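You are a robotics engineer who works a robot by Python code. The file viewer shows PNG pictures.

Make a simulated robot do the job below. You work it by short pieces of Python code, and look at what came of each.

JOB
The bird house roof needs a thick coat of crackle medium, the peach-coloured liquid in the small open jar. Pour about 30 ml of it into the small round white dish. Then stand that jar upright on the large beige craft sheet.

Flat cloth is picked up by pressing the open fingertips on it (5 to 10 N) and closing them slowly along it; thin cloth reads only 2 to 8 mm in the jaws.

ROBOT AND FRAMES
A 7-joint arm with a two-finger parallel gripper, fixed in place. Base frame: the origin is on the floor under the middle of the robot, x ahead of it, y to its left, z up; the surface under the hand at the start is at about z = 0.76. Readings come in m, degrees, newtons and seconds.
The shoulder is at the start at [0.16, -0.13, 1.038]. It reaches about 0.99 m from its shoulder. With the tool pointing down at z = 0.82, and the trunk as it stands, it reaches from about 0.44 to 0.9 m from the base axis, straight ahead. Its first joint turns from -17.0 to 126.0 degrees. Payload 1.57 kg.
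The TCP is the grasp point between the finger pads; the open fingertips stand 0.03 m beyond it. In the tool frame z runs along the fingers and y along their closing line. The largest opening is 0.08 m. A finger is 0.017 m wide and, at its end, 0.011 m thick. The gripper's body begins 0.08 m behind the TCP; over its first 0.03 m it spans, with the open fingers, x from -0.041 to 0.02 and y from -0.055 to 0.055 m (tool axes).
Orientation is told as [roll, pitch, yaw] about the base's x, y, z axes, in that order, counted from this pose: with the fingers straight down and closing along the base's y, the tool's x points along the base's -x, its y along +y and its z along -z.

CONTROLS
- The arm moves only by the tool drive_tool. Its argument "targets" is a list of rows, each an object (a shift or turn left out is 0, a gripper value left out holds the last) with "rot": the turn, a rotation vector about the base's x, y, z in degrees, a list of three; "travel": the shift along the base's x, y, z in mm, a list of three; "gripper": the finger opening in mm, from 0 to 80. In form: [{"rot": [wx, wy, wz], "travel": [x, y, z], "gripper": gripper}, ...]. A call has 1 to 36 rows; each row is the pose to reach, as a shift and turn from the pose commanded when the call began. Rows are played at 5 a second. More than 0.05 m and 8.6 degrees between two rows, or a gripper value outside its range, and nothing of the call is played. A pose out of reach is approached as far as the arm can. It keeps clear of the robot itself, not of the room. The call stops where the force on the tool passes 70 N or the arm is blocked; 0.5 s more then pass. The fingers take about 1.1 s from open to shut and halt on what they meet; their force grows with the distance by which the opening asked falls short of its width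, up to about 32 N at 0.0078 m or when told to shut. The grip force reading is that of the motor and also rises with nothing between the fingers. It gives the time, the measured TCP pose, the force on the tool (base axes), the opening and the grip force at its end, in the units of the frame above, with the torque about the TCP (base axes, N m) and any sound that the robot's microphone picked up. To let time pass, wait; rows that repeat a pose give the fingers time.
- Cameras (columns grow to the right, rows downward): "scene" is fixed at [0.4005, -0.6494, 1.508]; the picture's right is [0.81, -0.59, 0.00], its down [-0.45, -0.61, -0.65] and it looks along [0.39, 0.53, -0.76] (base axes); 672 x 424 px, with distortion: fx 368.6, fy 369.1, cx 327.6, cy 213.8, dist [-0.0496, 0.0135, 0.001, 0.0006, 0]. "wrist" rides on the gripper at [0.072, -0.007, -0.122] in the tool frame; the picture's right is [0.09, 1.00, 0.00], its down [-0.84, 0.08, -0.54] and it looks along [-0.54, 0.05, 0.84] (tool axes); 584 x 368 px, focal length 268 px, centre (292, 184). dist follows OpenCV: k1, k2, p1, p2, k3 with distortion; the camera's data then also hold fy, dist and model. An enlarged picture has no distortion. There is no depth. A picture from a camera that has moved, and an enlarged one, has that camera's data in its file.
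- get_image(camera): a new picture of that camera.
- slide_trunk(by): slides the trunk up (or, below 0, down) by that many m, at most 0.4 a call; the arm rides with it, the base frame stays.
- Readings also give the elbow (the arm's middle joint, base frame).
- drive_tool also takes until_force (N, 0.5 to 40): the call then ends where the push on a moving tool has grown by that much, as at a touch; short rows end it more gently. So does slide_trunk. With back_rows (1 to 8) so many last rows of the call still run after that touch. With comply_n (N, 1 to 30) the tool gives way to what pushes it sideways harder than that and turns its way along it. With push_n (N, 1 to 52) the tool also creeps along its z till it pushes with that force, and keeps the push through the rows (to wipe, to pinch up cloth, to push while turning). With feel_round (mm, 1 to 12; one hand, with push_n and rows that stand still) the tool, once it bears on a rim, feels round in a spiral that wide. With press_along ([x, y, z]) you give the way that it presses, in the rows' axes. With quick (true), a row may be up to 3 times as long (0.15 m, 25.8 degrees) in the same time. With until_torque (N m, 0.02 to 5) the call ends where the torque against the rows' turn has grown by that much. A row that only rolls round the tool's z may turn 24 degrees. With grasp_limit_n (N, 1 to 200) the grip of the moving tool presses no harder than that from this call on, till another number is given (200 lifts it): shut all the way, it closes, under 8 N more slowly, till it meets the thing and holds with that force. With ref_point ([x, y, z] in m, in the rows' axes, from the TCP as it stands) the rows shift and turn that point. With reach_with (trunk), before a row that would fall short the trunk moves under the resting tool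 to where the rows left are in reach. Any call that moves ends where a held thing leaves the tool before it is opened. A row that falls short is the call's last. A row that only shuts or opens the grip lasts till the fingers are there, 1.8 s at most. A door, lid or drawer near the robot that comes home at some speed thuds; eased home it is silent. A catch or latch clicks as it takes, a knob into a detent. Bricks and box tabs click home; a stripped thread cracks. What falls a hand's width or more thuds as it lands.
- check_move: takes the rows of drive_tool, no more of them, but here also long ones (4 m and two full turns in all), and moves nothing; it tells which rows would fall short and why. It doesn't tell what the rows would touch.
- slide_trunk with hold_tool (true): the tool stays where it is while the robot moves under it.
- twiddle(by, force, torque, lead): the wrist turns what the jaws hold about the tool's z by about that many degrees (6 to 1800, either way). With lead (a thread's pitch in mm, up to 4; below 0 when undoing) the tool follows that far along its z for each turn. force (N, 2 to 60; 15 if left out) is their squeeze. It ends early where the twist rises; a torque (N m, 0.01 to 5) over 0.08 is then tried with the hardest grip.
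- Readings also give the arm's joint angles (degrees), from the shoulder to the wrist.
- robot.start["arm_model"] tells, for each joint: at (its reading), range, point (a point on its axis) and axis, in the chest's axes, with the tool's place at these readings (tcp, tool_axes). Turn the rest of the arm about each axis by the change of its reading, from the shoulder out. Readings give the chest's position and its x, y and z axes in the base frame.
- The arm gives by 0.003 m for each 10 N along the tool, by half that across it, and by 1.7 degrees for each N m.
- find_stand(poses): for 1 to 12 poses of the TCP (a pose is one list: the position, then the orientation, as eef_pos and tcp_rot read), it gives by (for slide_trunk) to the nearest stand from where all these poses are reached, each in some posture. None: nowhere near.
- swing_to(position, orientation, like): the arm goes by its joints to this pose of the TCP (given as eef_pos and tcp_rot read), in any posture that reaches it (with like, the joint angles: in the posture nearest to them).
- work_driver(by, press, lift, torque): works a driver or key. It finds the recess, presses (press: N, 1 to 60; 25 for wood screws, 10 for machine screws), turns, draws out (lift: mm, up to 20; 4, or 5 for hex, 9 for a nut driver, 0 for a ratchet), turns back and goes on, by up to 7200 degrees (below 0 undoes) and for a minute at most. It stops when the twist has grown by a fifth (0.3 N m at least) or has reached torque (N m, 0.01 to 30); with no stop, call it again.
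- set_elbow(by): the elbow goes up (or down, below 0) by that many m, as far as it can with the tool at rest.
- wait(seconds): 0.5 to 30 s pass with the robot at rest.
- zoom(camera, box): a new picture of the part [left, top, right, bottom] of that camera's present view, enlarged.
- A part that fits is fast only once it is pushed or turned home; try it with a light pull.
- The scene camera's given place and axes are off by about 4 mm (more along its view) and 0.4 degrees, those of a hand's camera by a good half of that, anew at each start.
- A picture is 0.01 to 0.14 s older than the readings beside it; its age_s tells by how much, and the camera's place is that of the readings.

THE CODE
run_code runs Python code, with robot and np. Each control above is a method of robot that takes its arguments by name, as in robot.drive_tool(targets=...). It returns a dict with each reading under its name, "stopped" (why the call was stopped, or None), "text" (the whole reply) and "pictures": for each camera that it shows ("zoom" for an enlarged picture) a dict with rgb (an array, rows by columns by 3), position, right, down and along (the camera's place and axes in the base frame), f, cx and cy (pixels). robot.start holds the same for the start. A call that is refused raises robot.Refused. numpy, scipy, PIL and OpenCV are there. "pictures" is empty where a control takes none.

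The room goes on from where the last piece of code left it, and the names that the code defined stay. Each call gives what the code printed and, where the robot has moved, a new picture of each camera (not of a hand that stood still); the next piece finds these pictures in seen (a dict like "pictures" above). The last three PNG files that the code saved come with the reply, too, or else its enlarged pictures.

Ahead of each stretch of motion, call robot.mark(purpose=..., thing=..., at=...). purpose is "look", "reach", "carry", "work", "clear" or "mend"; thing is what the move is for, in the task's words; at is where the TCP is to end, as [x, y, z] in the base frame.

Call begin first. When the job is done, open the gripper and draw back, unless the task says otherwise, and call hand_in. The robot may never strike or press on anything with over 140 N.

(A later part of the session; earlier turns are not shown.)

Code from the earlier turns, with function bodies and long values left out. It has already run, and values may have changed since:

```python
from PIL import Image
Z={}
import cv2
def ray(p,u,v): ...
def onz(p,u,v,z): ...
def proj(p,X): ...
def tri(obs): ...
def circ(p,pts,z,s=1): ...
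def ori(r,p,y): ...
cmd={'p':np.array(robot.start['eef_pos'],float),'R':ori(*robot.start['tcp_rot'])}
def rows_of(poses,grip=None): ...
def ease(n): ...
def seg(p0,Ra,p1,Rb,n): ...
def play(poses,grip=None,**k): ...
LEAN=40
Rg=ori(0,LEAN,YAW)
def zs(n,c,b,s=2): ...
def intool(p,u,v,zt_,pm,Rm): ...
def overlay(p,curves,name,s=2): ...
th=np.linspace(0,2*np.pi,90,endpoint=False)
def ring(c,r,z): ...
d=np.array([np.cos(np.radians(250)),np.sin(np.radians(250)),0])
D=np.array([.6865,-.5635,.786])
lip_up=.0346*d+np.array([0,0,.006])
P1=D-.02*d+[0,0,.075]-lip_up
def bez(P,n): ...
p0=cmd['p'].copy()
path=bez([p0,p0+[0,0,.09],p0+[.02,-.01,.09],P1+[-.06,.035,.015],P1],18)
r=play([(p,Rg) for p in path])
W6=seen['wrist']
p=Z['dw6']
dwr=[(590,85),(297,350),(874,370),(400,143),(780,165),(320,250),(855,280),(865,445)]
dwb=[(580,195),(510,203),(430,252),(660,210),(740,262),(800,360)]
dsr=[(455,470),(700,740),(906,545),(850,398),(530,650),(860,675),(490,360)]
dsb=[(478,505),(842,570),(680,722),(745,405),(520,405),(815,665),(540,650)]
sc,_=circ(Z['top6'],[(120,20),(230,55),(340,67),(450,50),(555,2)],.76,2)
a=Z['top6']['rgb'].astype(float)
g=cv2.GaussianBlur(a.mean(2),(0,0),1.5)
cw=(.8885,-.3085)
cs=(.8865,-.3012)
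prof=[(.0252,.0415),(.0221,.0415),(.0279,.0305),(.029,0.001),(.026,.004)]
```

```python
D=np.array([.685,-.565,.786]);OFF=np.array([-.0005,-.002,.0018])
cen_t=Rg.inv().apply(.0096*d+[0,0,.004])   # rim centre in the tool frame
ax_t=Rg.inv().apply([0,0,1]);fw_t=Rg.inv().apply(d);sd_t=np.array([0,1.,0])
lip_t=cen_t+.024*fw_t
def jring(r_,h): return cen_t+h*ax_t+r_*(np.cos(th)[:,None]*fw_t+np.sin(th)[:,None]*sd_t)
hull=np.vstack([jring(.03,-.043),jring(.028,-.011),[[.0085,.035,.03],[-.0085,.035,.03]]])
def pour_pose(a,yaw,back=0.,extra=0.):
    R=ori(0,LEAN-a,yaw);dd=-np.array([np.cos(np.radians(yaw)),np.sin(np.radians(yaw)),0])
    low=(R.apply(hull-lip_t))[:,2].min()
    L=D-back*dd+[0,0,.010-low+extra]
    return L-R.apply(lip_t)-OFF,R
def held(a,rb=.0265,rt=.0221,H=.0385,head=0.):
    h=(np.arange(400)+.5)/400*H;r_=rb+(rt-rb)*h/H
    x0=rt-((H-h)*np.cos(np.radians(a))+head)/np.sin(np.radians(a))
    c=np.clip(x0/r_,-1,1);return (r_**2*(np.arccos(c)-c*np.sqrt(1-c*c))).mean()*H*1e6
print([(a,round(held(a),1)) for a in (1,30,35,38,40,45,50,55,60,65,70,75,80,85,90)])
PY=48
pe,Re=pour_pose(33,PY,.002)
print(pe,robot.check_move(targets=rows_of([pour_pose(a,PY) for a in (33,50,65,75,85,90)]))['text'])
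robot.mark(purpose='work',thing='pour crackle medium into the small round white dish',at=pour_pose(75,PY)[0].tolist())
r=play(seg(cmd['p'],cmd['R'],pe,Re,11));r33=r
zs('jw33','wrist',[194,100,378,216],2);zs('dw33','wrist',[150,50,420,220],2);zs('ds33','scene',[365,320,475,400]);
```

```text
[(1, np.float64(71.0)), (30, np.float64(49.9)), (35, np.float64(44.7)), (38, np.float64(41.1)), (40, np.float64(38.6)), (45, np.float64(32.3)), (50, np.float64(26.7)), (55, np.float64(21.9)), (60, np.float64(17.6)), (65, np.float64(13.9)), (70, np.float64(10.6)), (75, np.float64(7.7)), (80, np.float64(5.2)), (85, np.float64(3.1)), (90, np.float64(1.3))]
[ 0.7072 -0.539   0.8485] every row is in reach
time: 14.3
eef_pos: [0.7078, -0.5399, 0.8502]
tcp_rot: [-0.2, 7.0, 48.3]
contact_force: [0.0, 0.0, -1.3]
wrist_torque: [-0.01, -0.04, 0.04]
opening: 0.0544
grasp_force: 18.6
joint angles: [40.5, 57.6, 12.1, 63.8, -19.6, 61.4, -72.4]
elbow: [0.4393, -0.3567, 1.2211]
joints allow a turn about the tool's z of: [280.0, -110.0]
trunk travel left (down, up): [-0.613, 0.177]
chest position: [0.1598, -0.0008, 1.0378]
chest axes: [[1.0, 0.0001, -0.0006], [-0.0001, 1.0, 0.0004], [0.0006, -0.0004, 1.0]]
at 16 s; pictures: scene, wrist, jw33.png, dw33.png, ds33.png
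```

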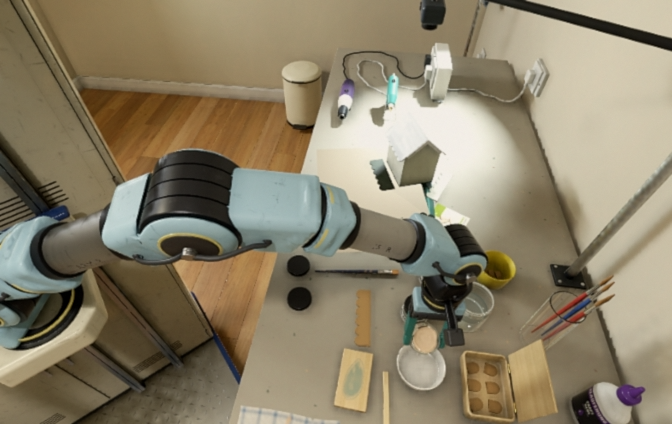

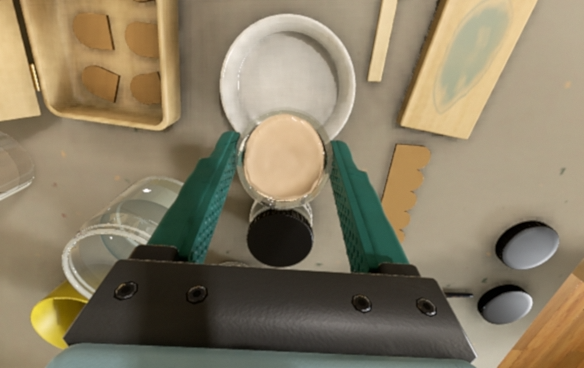

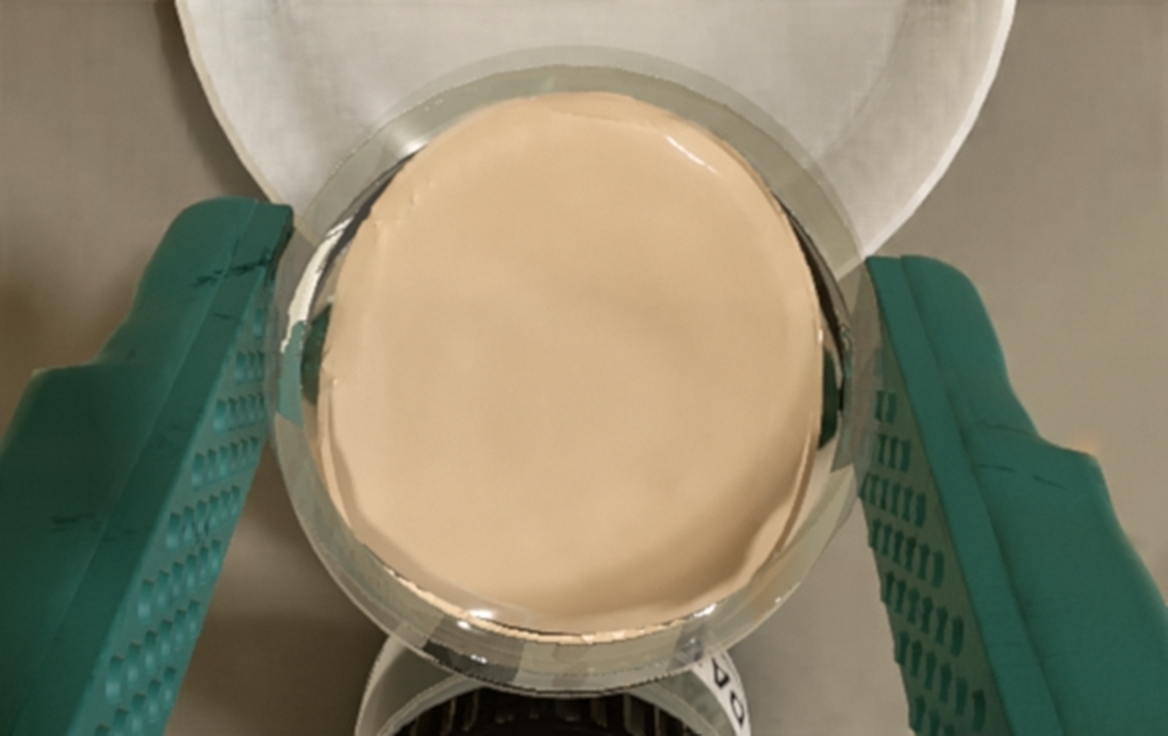

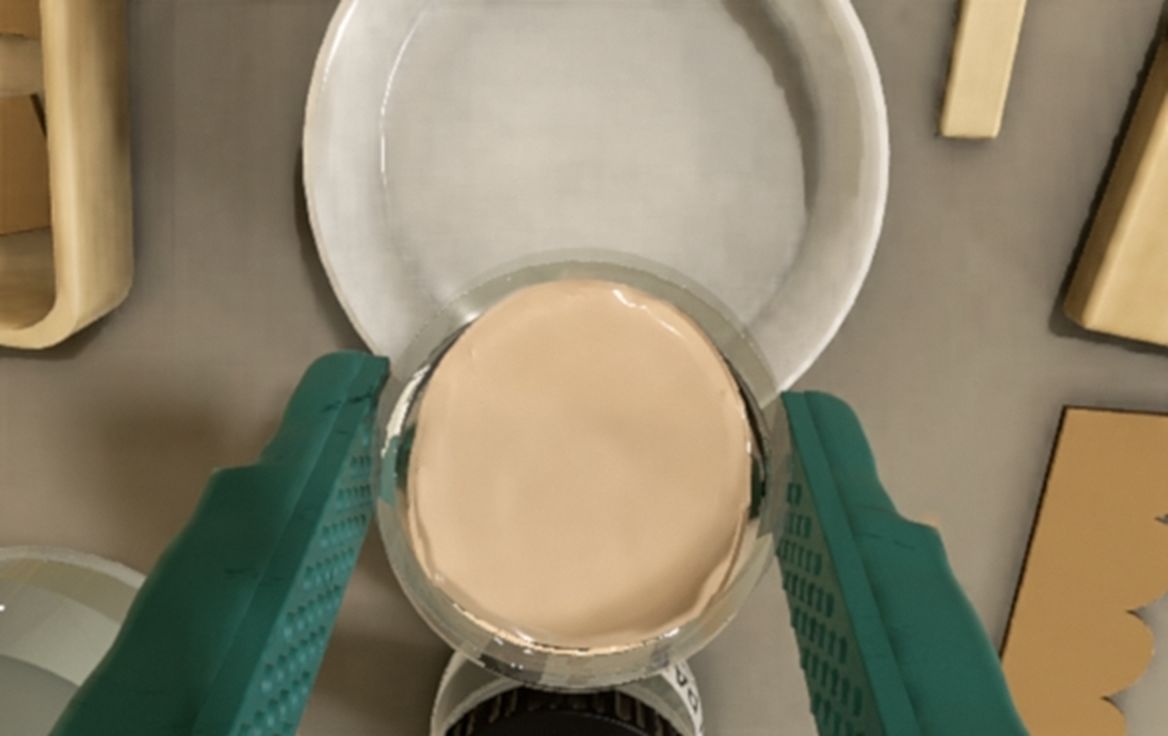

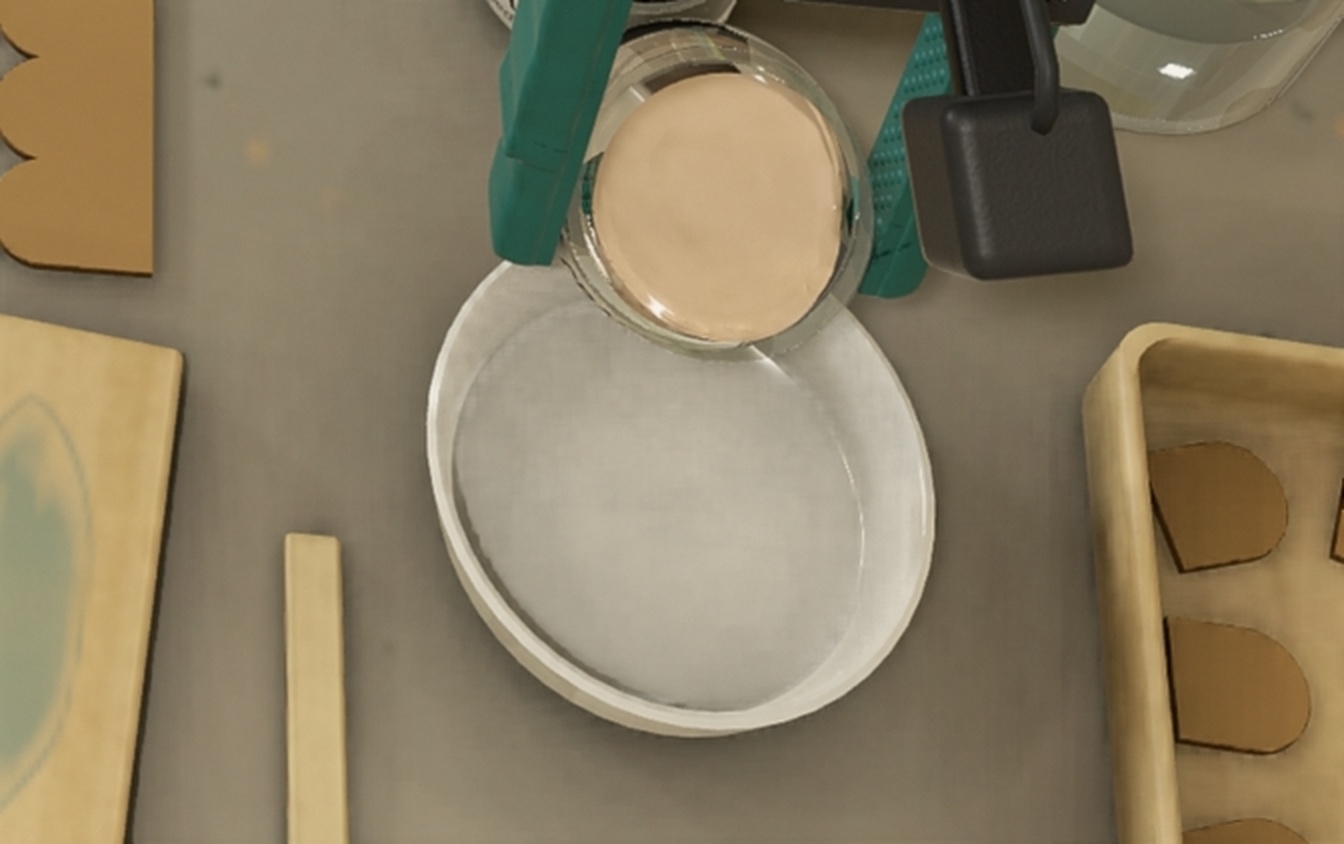

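```python
zs('de33','wrist',[170,5,408,155],2);zs('jw33b','wrist',[194,100,378,216],2);zs('js33','scene',[400,316,454,356],2)
pm=np.array(r33['eef_pos']);Rm=ori(*r33['tcp_rot']);print(pm+Rm.apply(lip_t))
```

```text
[ 0.6877 -0.5626  0.8353]
at 19 s; pictures: de33.png, jw33b.png, js33.png
```

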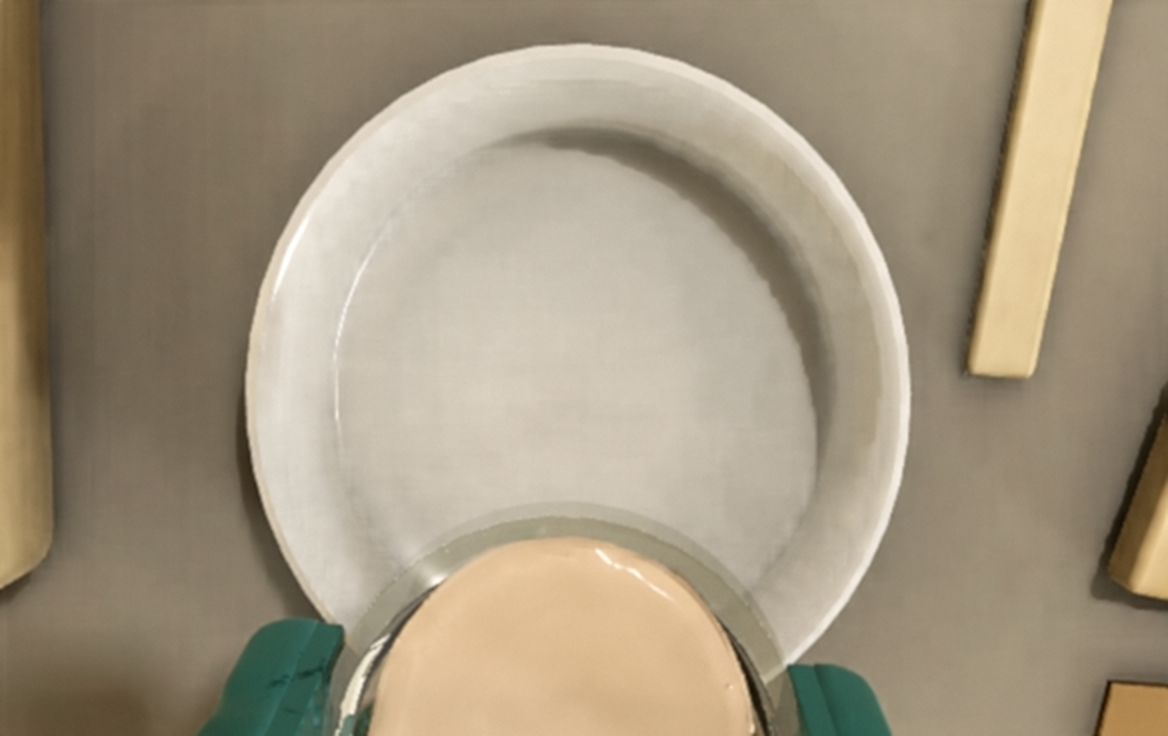

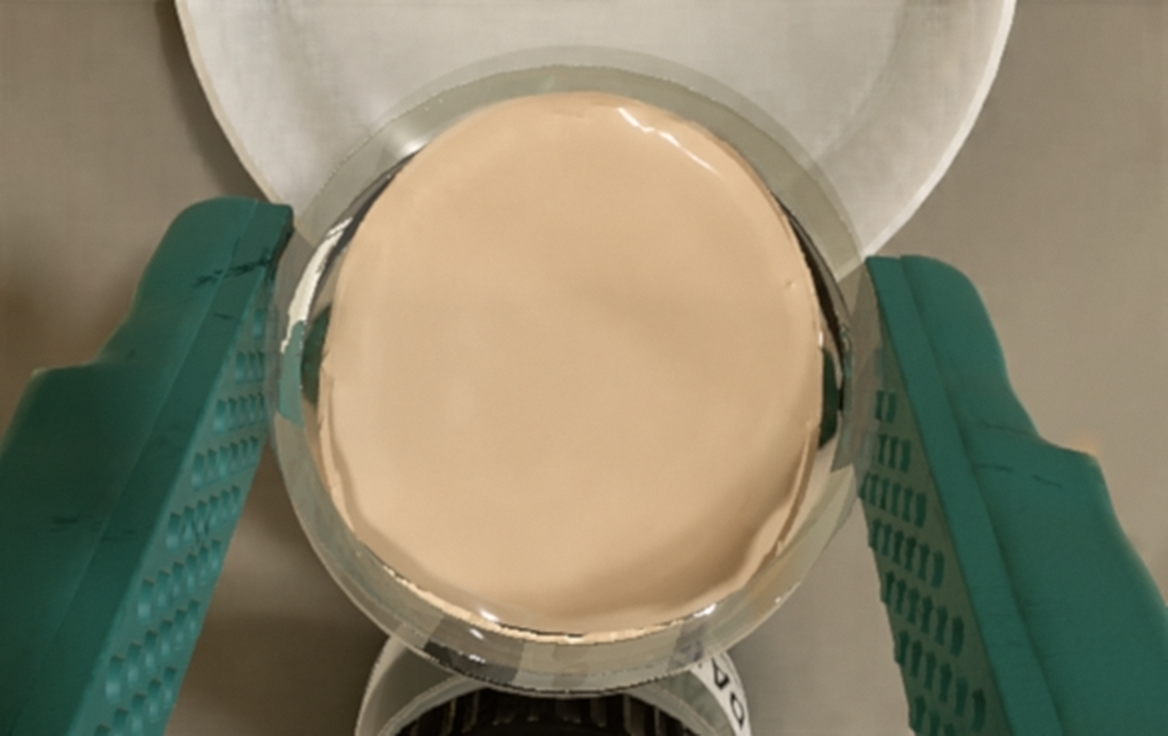

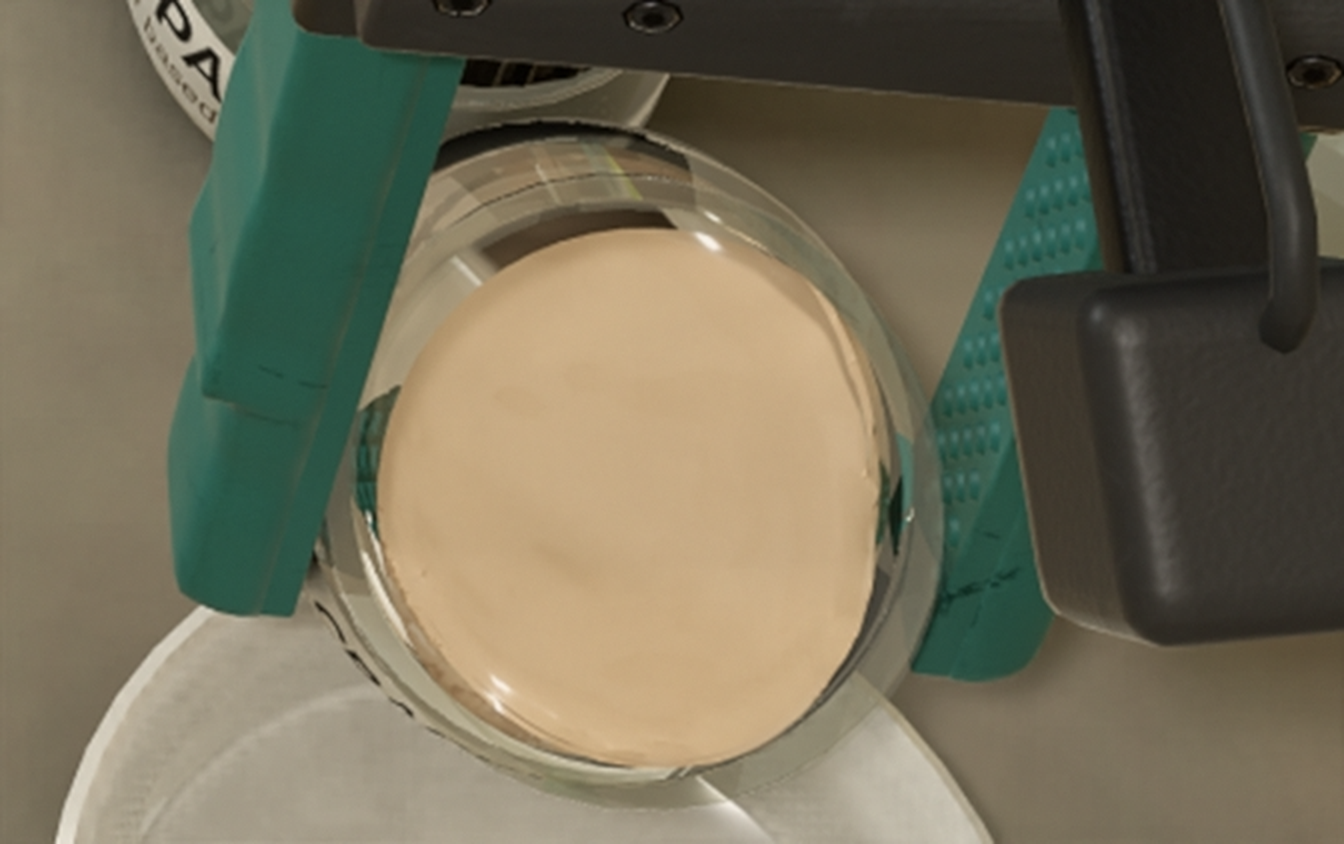

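```python
n=24
t=np.arange(1,n+1)/n; s=.5*t+.5*ease(n)
r=play([pour_pose(33+29*x,PY,.002) for x in s]);r62=r
print(r.keys())
zs('jw62','wrist',[194,100,378,216],2);zs('dw62','wrist',[150,0,430,176],2);zs('ds62','scene',[365,320,475,400]);
```

```text
time: 23.5
eef_pos: [0.7011, -0.5493, 0.8507]
tcp_rot: [0.2, -21.8, 48.0]
contact_force: [-0.7, -0.3, -1.0]
wrist_torque: [0.01, 0.05, 0.02]
opening: 0.0542
grasp_force: 17.9
joint angles: [59.0, 60.7, 28.7, 65.2, -3.6, 58.3, -90.0]
elbow: [0.3632, -0.4355, 1.2039]
joints allow a turn about the tool's z of: [290.0, -100.0]
trunk travel left (down, up): [-0.613, 0.177]
chest position: [0.1597, -0.001, 1.0378]
chest axes: [[1.0, 0.0, -0.0005], [0.0, 1.0, 0.0006], [0.0005, -0.0006, 1.0]]
dict_keys(['stopped', 'text', 'time', 'eef_pos', 'tcp_rot', 'contact_force', 'wrist_torque', 'opening', 'grasp_force', 'joint angles', 'elbow', "joints allow a turn about the tool's z of", 'trunk travel left (down, up)', 'chest position', 'chest axes', 'pictures'])
at 25 s; pictures: scene, wrist, jw62.png, dw62.png, ds62.png
```

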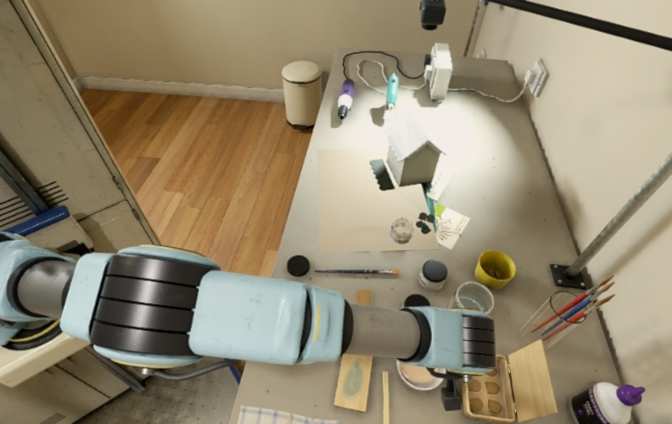

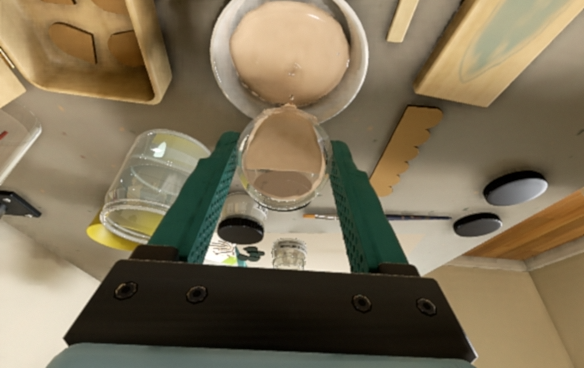

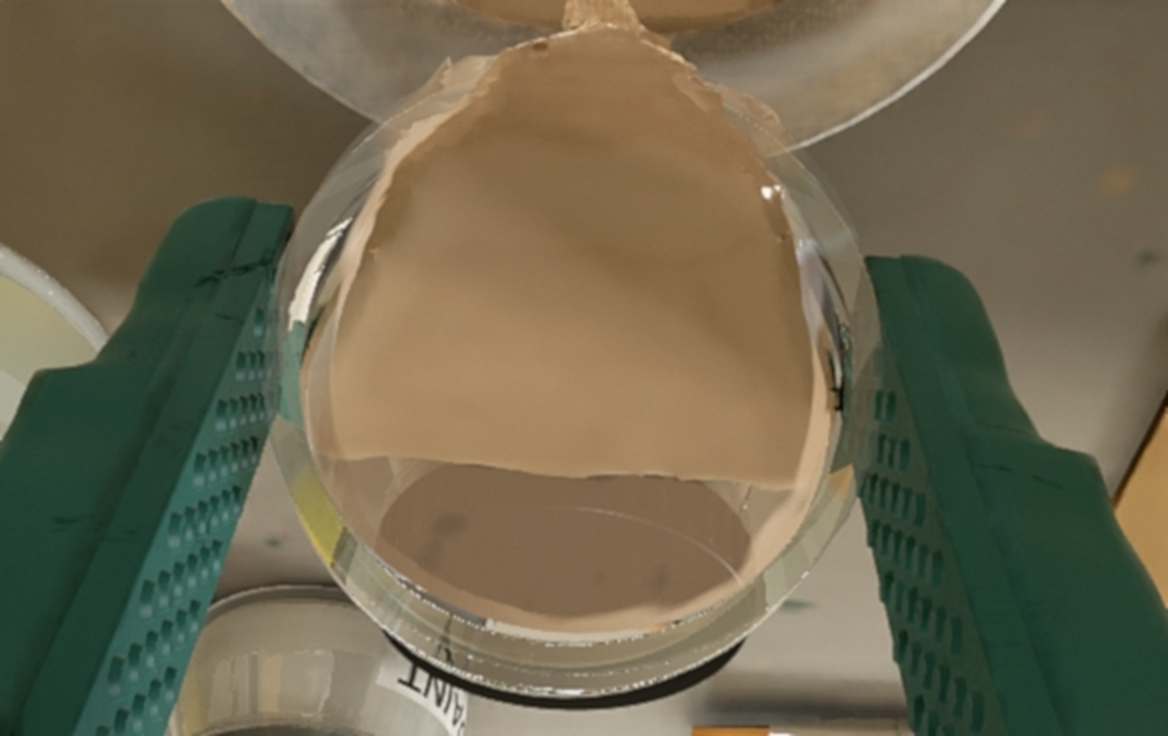

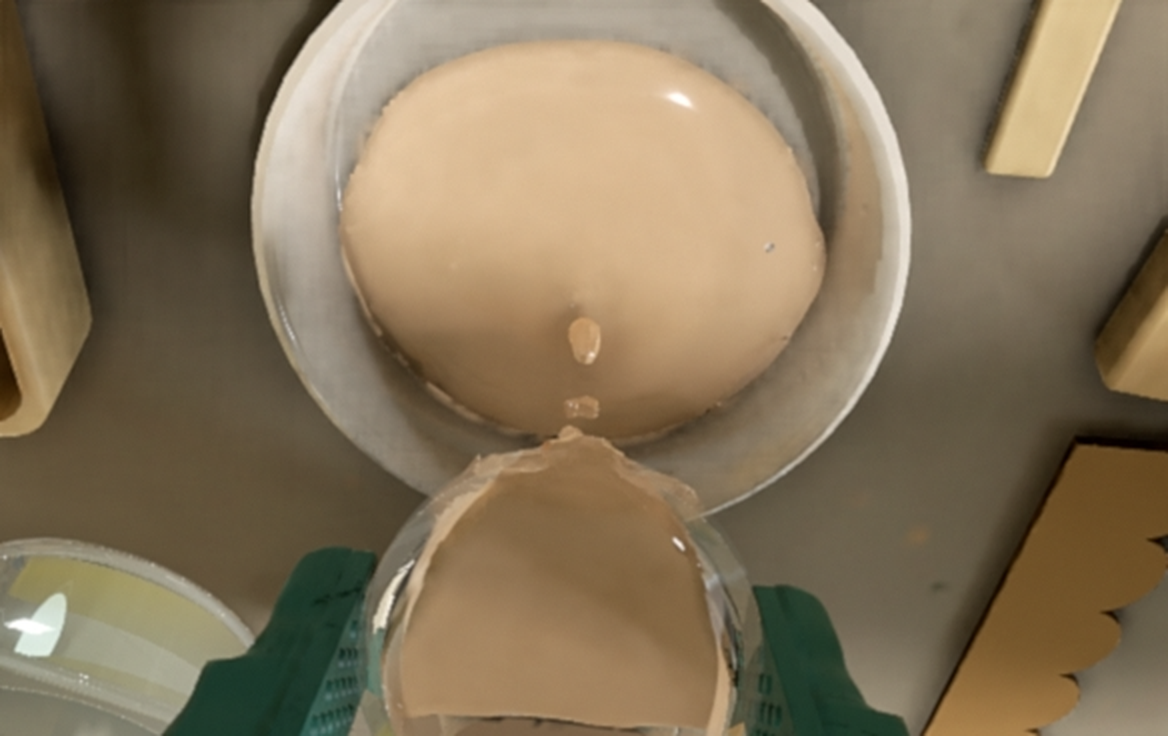

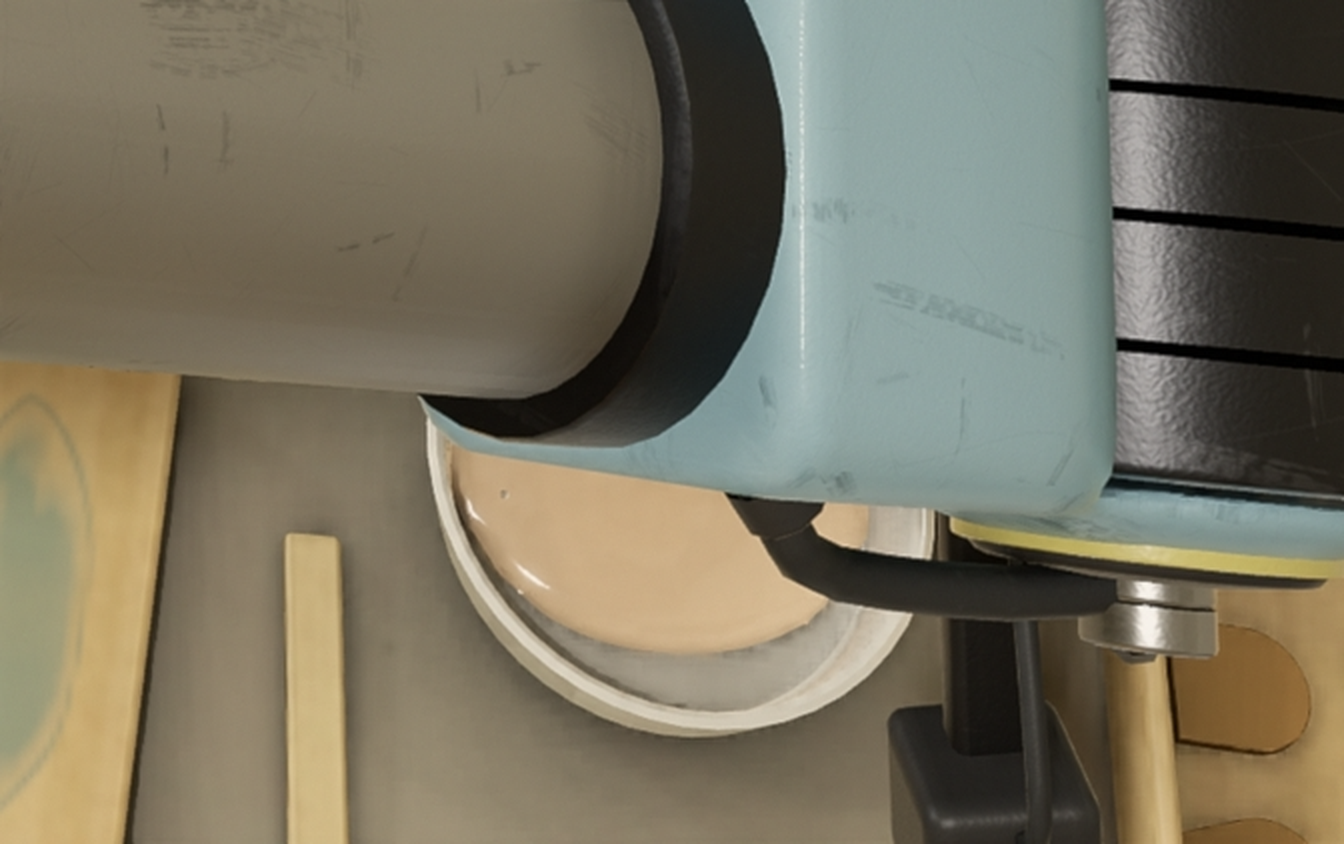

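```python
zs('jw62b','wrist',[194,100,378,216],2);zs('dw62b','wrist',[150,0,430,176],2)
p=Z['jw6'];zT=.8569
print(p['position'])
for h in (.0,.003,.006): print('rim',h,circ(p,[(580,45),(420,88),(740,100),(590,645)],zT+h,2))
for h in (-.011,-.008,-.005): print('bead',h,circ(p,[(580,66),(265,380),(885,380),(580,675),(345,165),(810,165)],zT+h,2))
for h in (-.018,-.015,-.012): print('liq',h,circ(p,[(575,130),(317,380),(828,380),(400,195),(750,200)],zT+h,2))
for h in (-.04,-.036): print('floor',h,[onz(p,u/2,v/2,zT+h) for u,v in [(340,457),(565,472),(795,487)]],circ(p,[(335,470),(560,618),(800,485),(420,575),(700,585)],zT+h,2))
```

```text
[ 0.7193 -0.4957  0.9972]
rim 0.0 (array([ 0.7053, -0.5266,  0.0257]), np.float64(0.000248555348921993))
rim 0.003 (array([ 0.7056, -0.5259,  0.0252]), np.float64(0.00024324055162786018))
rim 0.006 (array([ 0.7059, -0.5252,  0.0246]), np.float64(0.00023792575432989363))
bead -0.011 (array([ 0.7044, -0.5268,  0.0282]), np.float64(0.00034753023469165714))
bead -0.008 (array([ 0.7047, -0.5262,  0.0277]), np.float64(0.0003406393512392289))
bead -0.005 (array([ 0.705 , -0.5256,  0.0271]), np.float64(0.00033374846781638115))
liq -0.018 (array([ 0.7045, -0.5272,  0.0243]), np.float64(9.699609705584103e-05))
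liq -0.015 (array([ 0.7048, -0.5266,  0.0238]), np.float64(9.51578894119176e-05))
liq -0.012 (array([ 0.7051, -0.526 ,  0.0233]), np.float64(9.331968176637048e-05))
floor -0.04 [array([ 0.7291, -0.5295,  0.8169]), array([ 0.7064, -0.5217,  0.8169]), array([ 0.6828, -0.5135,  0.8169])] (array([ 0.7024, -0.5334,  0.0281]), np.float64(0.00027356100948477263))
floor -0.036 [array([ 0.7288, -0.5288,  0.8209]), array([ 0.7067, -0.5211,  0.8209]), array([ 0.6836, -0.5131,  0.8209])] (array([ 0.7028, -0.5325,  0.0275]), np.float64(0.0002674919908047524))
at 30 s; pictures: jw62b.png, dw62b.png
```

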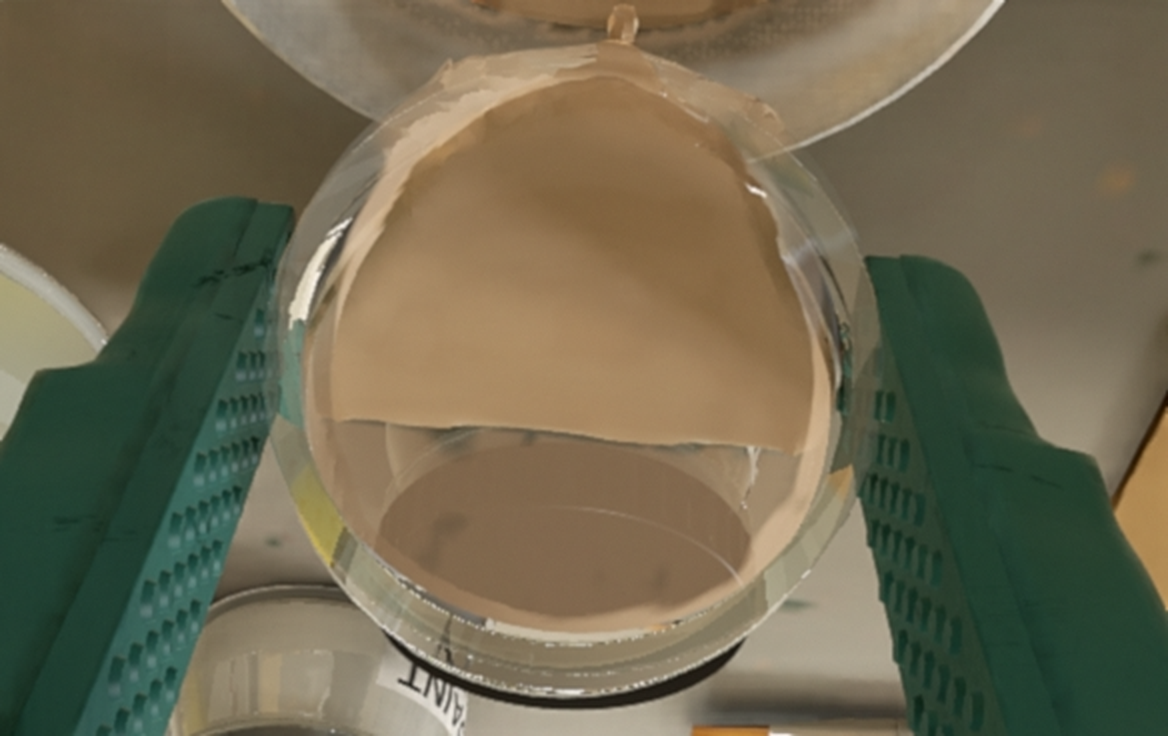

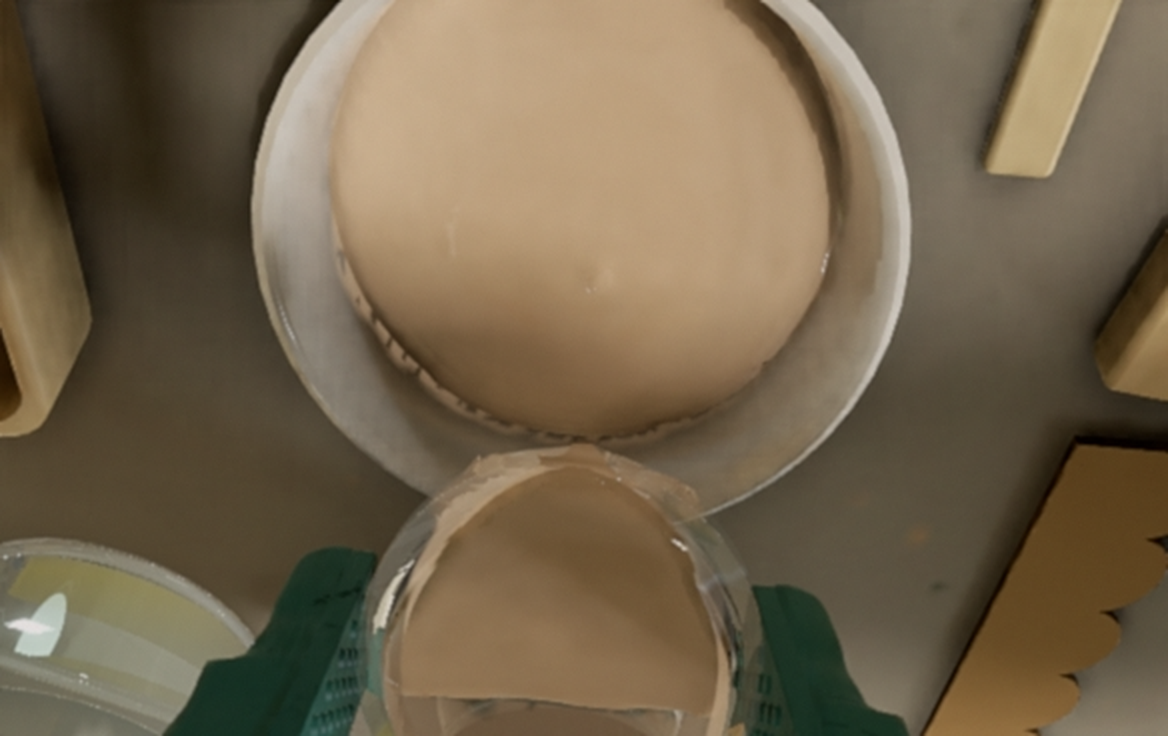

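```python
zs('jw62c','wrist',[194,100,378,216],2);zs('dw62c','wrist',[190,0,390,126],2);zs('ds62c','scene',[390,356,452,395],2)
cj=np.array([.7047,-.5264]);s_=Rg.apply([0,1,0])
def waterline(a,head,rb=.0265,rt=.0221,H=.0385,ztop=zT+.003):
    h=np.linspace(0,H,50);r_=rb+(rt-rb)*h/H
    x0=rt-((H-h)*np.cos(np.radians(a))+head)/np.sin(np.radians(a));ok=np.abs(x0)<r_
    y=np.sqrt(np.clip(r_**2-x0**2,0,1));P=[]
    for sg in (1,-1):
        for hh,xx,yy in zip(h[ok],x0[ok],y[ok]):P.append(np.r_[cj,ztop-H+hh]+xx*d+sg*yy*s_)
    if ok[0]:
        for yy in np.linspace(-y[0],y[0],40):P.append(np.r_[cj,ztop-H]+x0[0]*d+yy*s_)
    return np.array(P)
def jover(n,a,name):
    q=dict(Z['jw6']);q['rgb']=Z[n]['rgb']
    overlay(q,[waterline(a,0),waterline(a,.002),waterline(a,.004),ring(cj,.0265,zT+.003-.0385),ring(cj,.0221,zT+.003)],name)
jover('jw62c',61.8,'o1')
print([held(61.8,head=h) for h in (0,.001,.002,.004)])
# empty dish geometry
p=Z['de33']
er=[(580,44),(246,390),(910,380),(350,138),(800,132),(290,570),(865,570)]
eb=[(335,390),(352,290),(400,205),(540,143),(700,198),(790,330),(817,450)]
for z in (.783,.786,.789):print('rim',z,circ(p,er,z,2),circ(Z['dw62b'],[(252,220),(911,230),(335,2),(808,2),(340,430),(820,448),(425,494),(710,514)],z,2))
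for z in (.758,.761,.764):print('floor',z,circ(p,eb,z,2))
```

```text
[np.float64(16.191711512463648), np.float64(17.93932373792917), np.float64(19.75416809724205), np.float64(23.53993330773498)]
rim 0.783 (array([ 0.6908, -0.569 ,  0.0473]), np.float64(0.0002156848077723289)) (array([ 0.6933, -0.5664,  0.0477]), np.float64(0.00039110083865463025))
rim 0.786 (array([ 0.6906, -0.5693,  0.0466]), np.float64(0.00021240359900694117)) (array([ 0.6921, -0.5678,  0.0468]), np.float64(0.00038345717421028186))
rim 0.789 (array([ 0.6903, -0.5695,  0.0458]), np.float64(0.00020912239017780582)) (array([ 0.6909, -0.5692,  0.0459]), np.float64(0.0003758135099100404))
floor 0.758 (array([ 0.693 , -0.5687,  0.0387]), np.float64(0.001646631671462416))
floor 0.761 (array([ 0.6928, -0.5689,  0.0382]), np.float64(0.0016243999251391236))
floor 0.764 (array([ 0.6925, -0.5692,  0.0376]), np.float64(0.0016021681777096536))
at 33 s; pictures: dw62c.png, ds62c.png, o1.png
```

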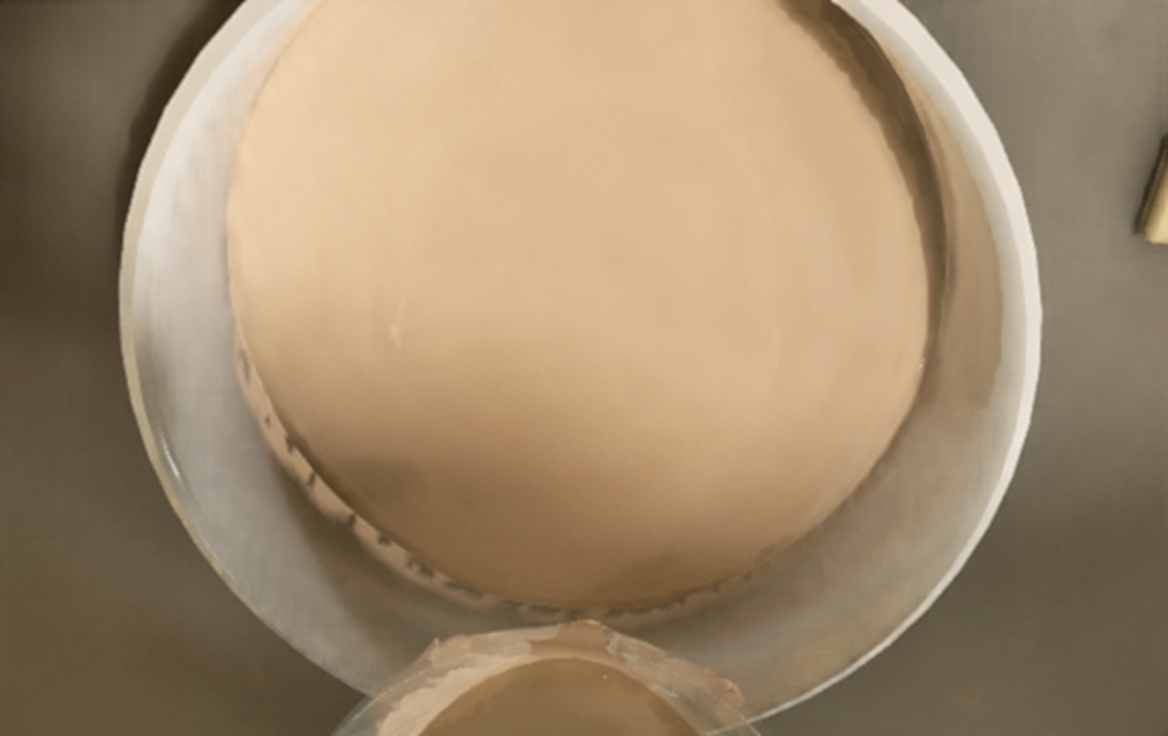

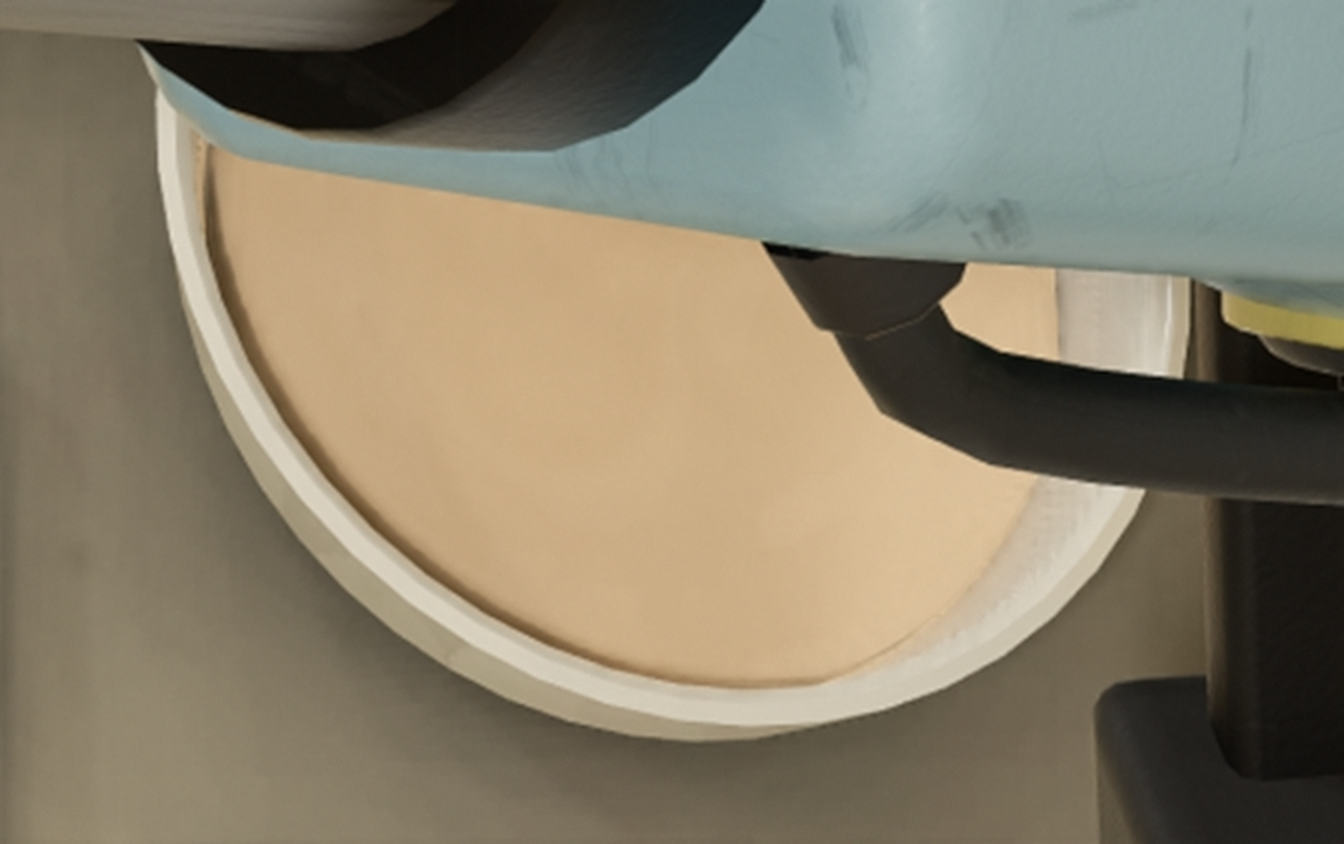

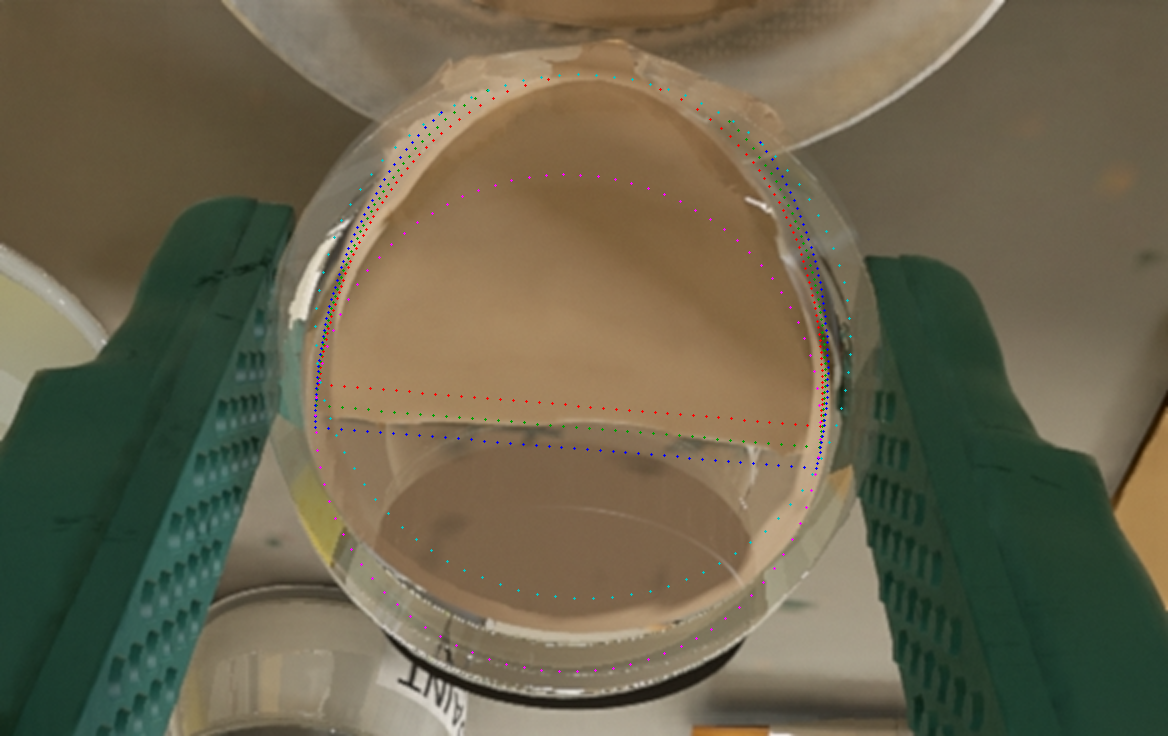

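```python
p=Z['dw62c']
rimc=[(119,290),(1041,320),(243,2),(905,5),(230,590),(920,620),(360,692),(760,718),(145,160),(1015,160)]
lqc=[(227,220),(590,610),(928,300),(300,462),(850,495),(260,85),(420,572),(750,572)]
for z in (.786,.788): print('rim',z,circ(p,rimc,z,2))
for z in (.764,.767,.770,.773): print('liq',z,circ(p,lqc,z,2))
# empty floor edge seen from this same pose while the puddle spread
print([ (z,[round(np.linalg.norm(onz(Z['dw62'],u/2,v/2,z)[:2]-circ(p,rimc,.786,2)[0][:2]),4) for u,v in [(338,180),(345,105),(365,45),(392,2),(818,200)]]) for z in (.762,.764,.766)])
# same scene crops, empty and now
zs('ds_now','scene',[365,320,475,400])
a=Z['ds33']['rgb'][220:380,330:490];b=Z['ds_now']['rgb'][220:380,330:490]
Image.fromarray(np.hstack([a,b])).resize((1600,800),Image.BICUBIC).save('cmp.png')
a=Z['dw62']['rgb'][0:200,110:270];zs('dw_now','wrist',[150,0,430,176],2);b=Z['dw_now']['rgb'][0:200,110:270]
Image.fromarray(np.hstack([a,b])).resize((1280,800),Image.BICUBIC).save('cmp2.png')
g=Z['dish0']['rgb'].astype(float).mean(2);g=cv2.GaussianBlur(g,(0,0),.8)
Image.fromarray(np.clip((g-140)*3.5,0,255).astype('uint8')).resize((1344,844),Image.BICUBIC).save('enh.png')
import os;os.remove('ds_now.png');os.remove('dw_now.png')
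```

```text
rim 0.786 (array([ 0.692 , -0.5678,  0.0468]), np.float64(0.0003594639978507924))
rim 0.788 (array([ 0.6912, -0.5688,  0.0462]), np.float64(0.00035468706783717274))
liq 0.764 (array([ 0.6944, -0.5665,  0.0396]), np.float64(0.000639517971516998))
liq 0.767 (array([ 0.6933, -0.5677,  0.0389]), np.float64(0.0006283959193347372))
liq 0.77 (array([ 0.6922, -0.5689,  0.0382]), np.float64(0.0006172738673484654))
liq 0.773 (array([ 0.6911, -0.5702,  0.0376]), np.float64(0.0006061518151780632))
[(0.762, [np.float64(0.0389), np.float64(0.0386), np.float64(0.0388), np.float64(0.039), np.float64(0.0363)]), (0.764, [np.float64(0.0385), np.float64(0.0385), np.float64(0.039), np.float64(0.0392), np.float64(0.036)]), (0.766, [np.float64(0.0381), np.float64(0.0385), np.float64(0.0391), np.float64(0.0395), np.float64(0.0358)])]
at 33 s; pictures: cmp.png, cmp2.png, enh.png
```

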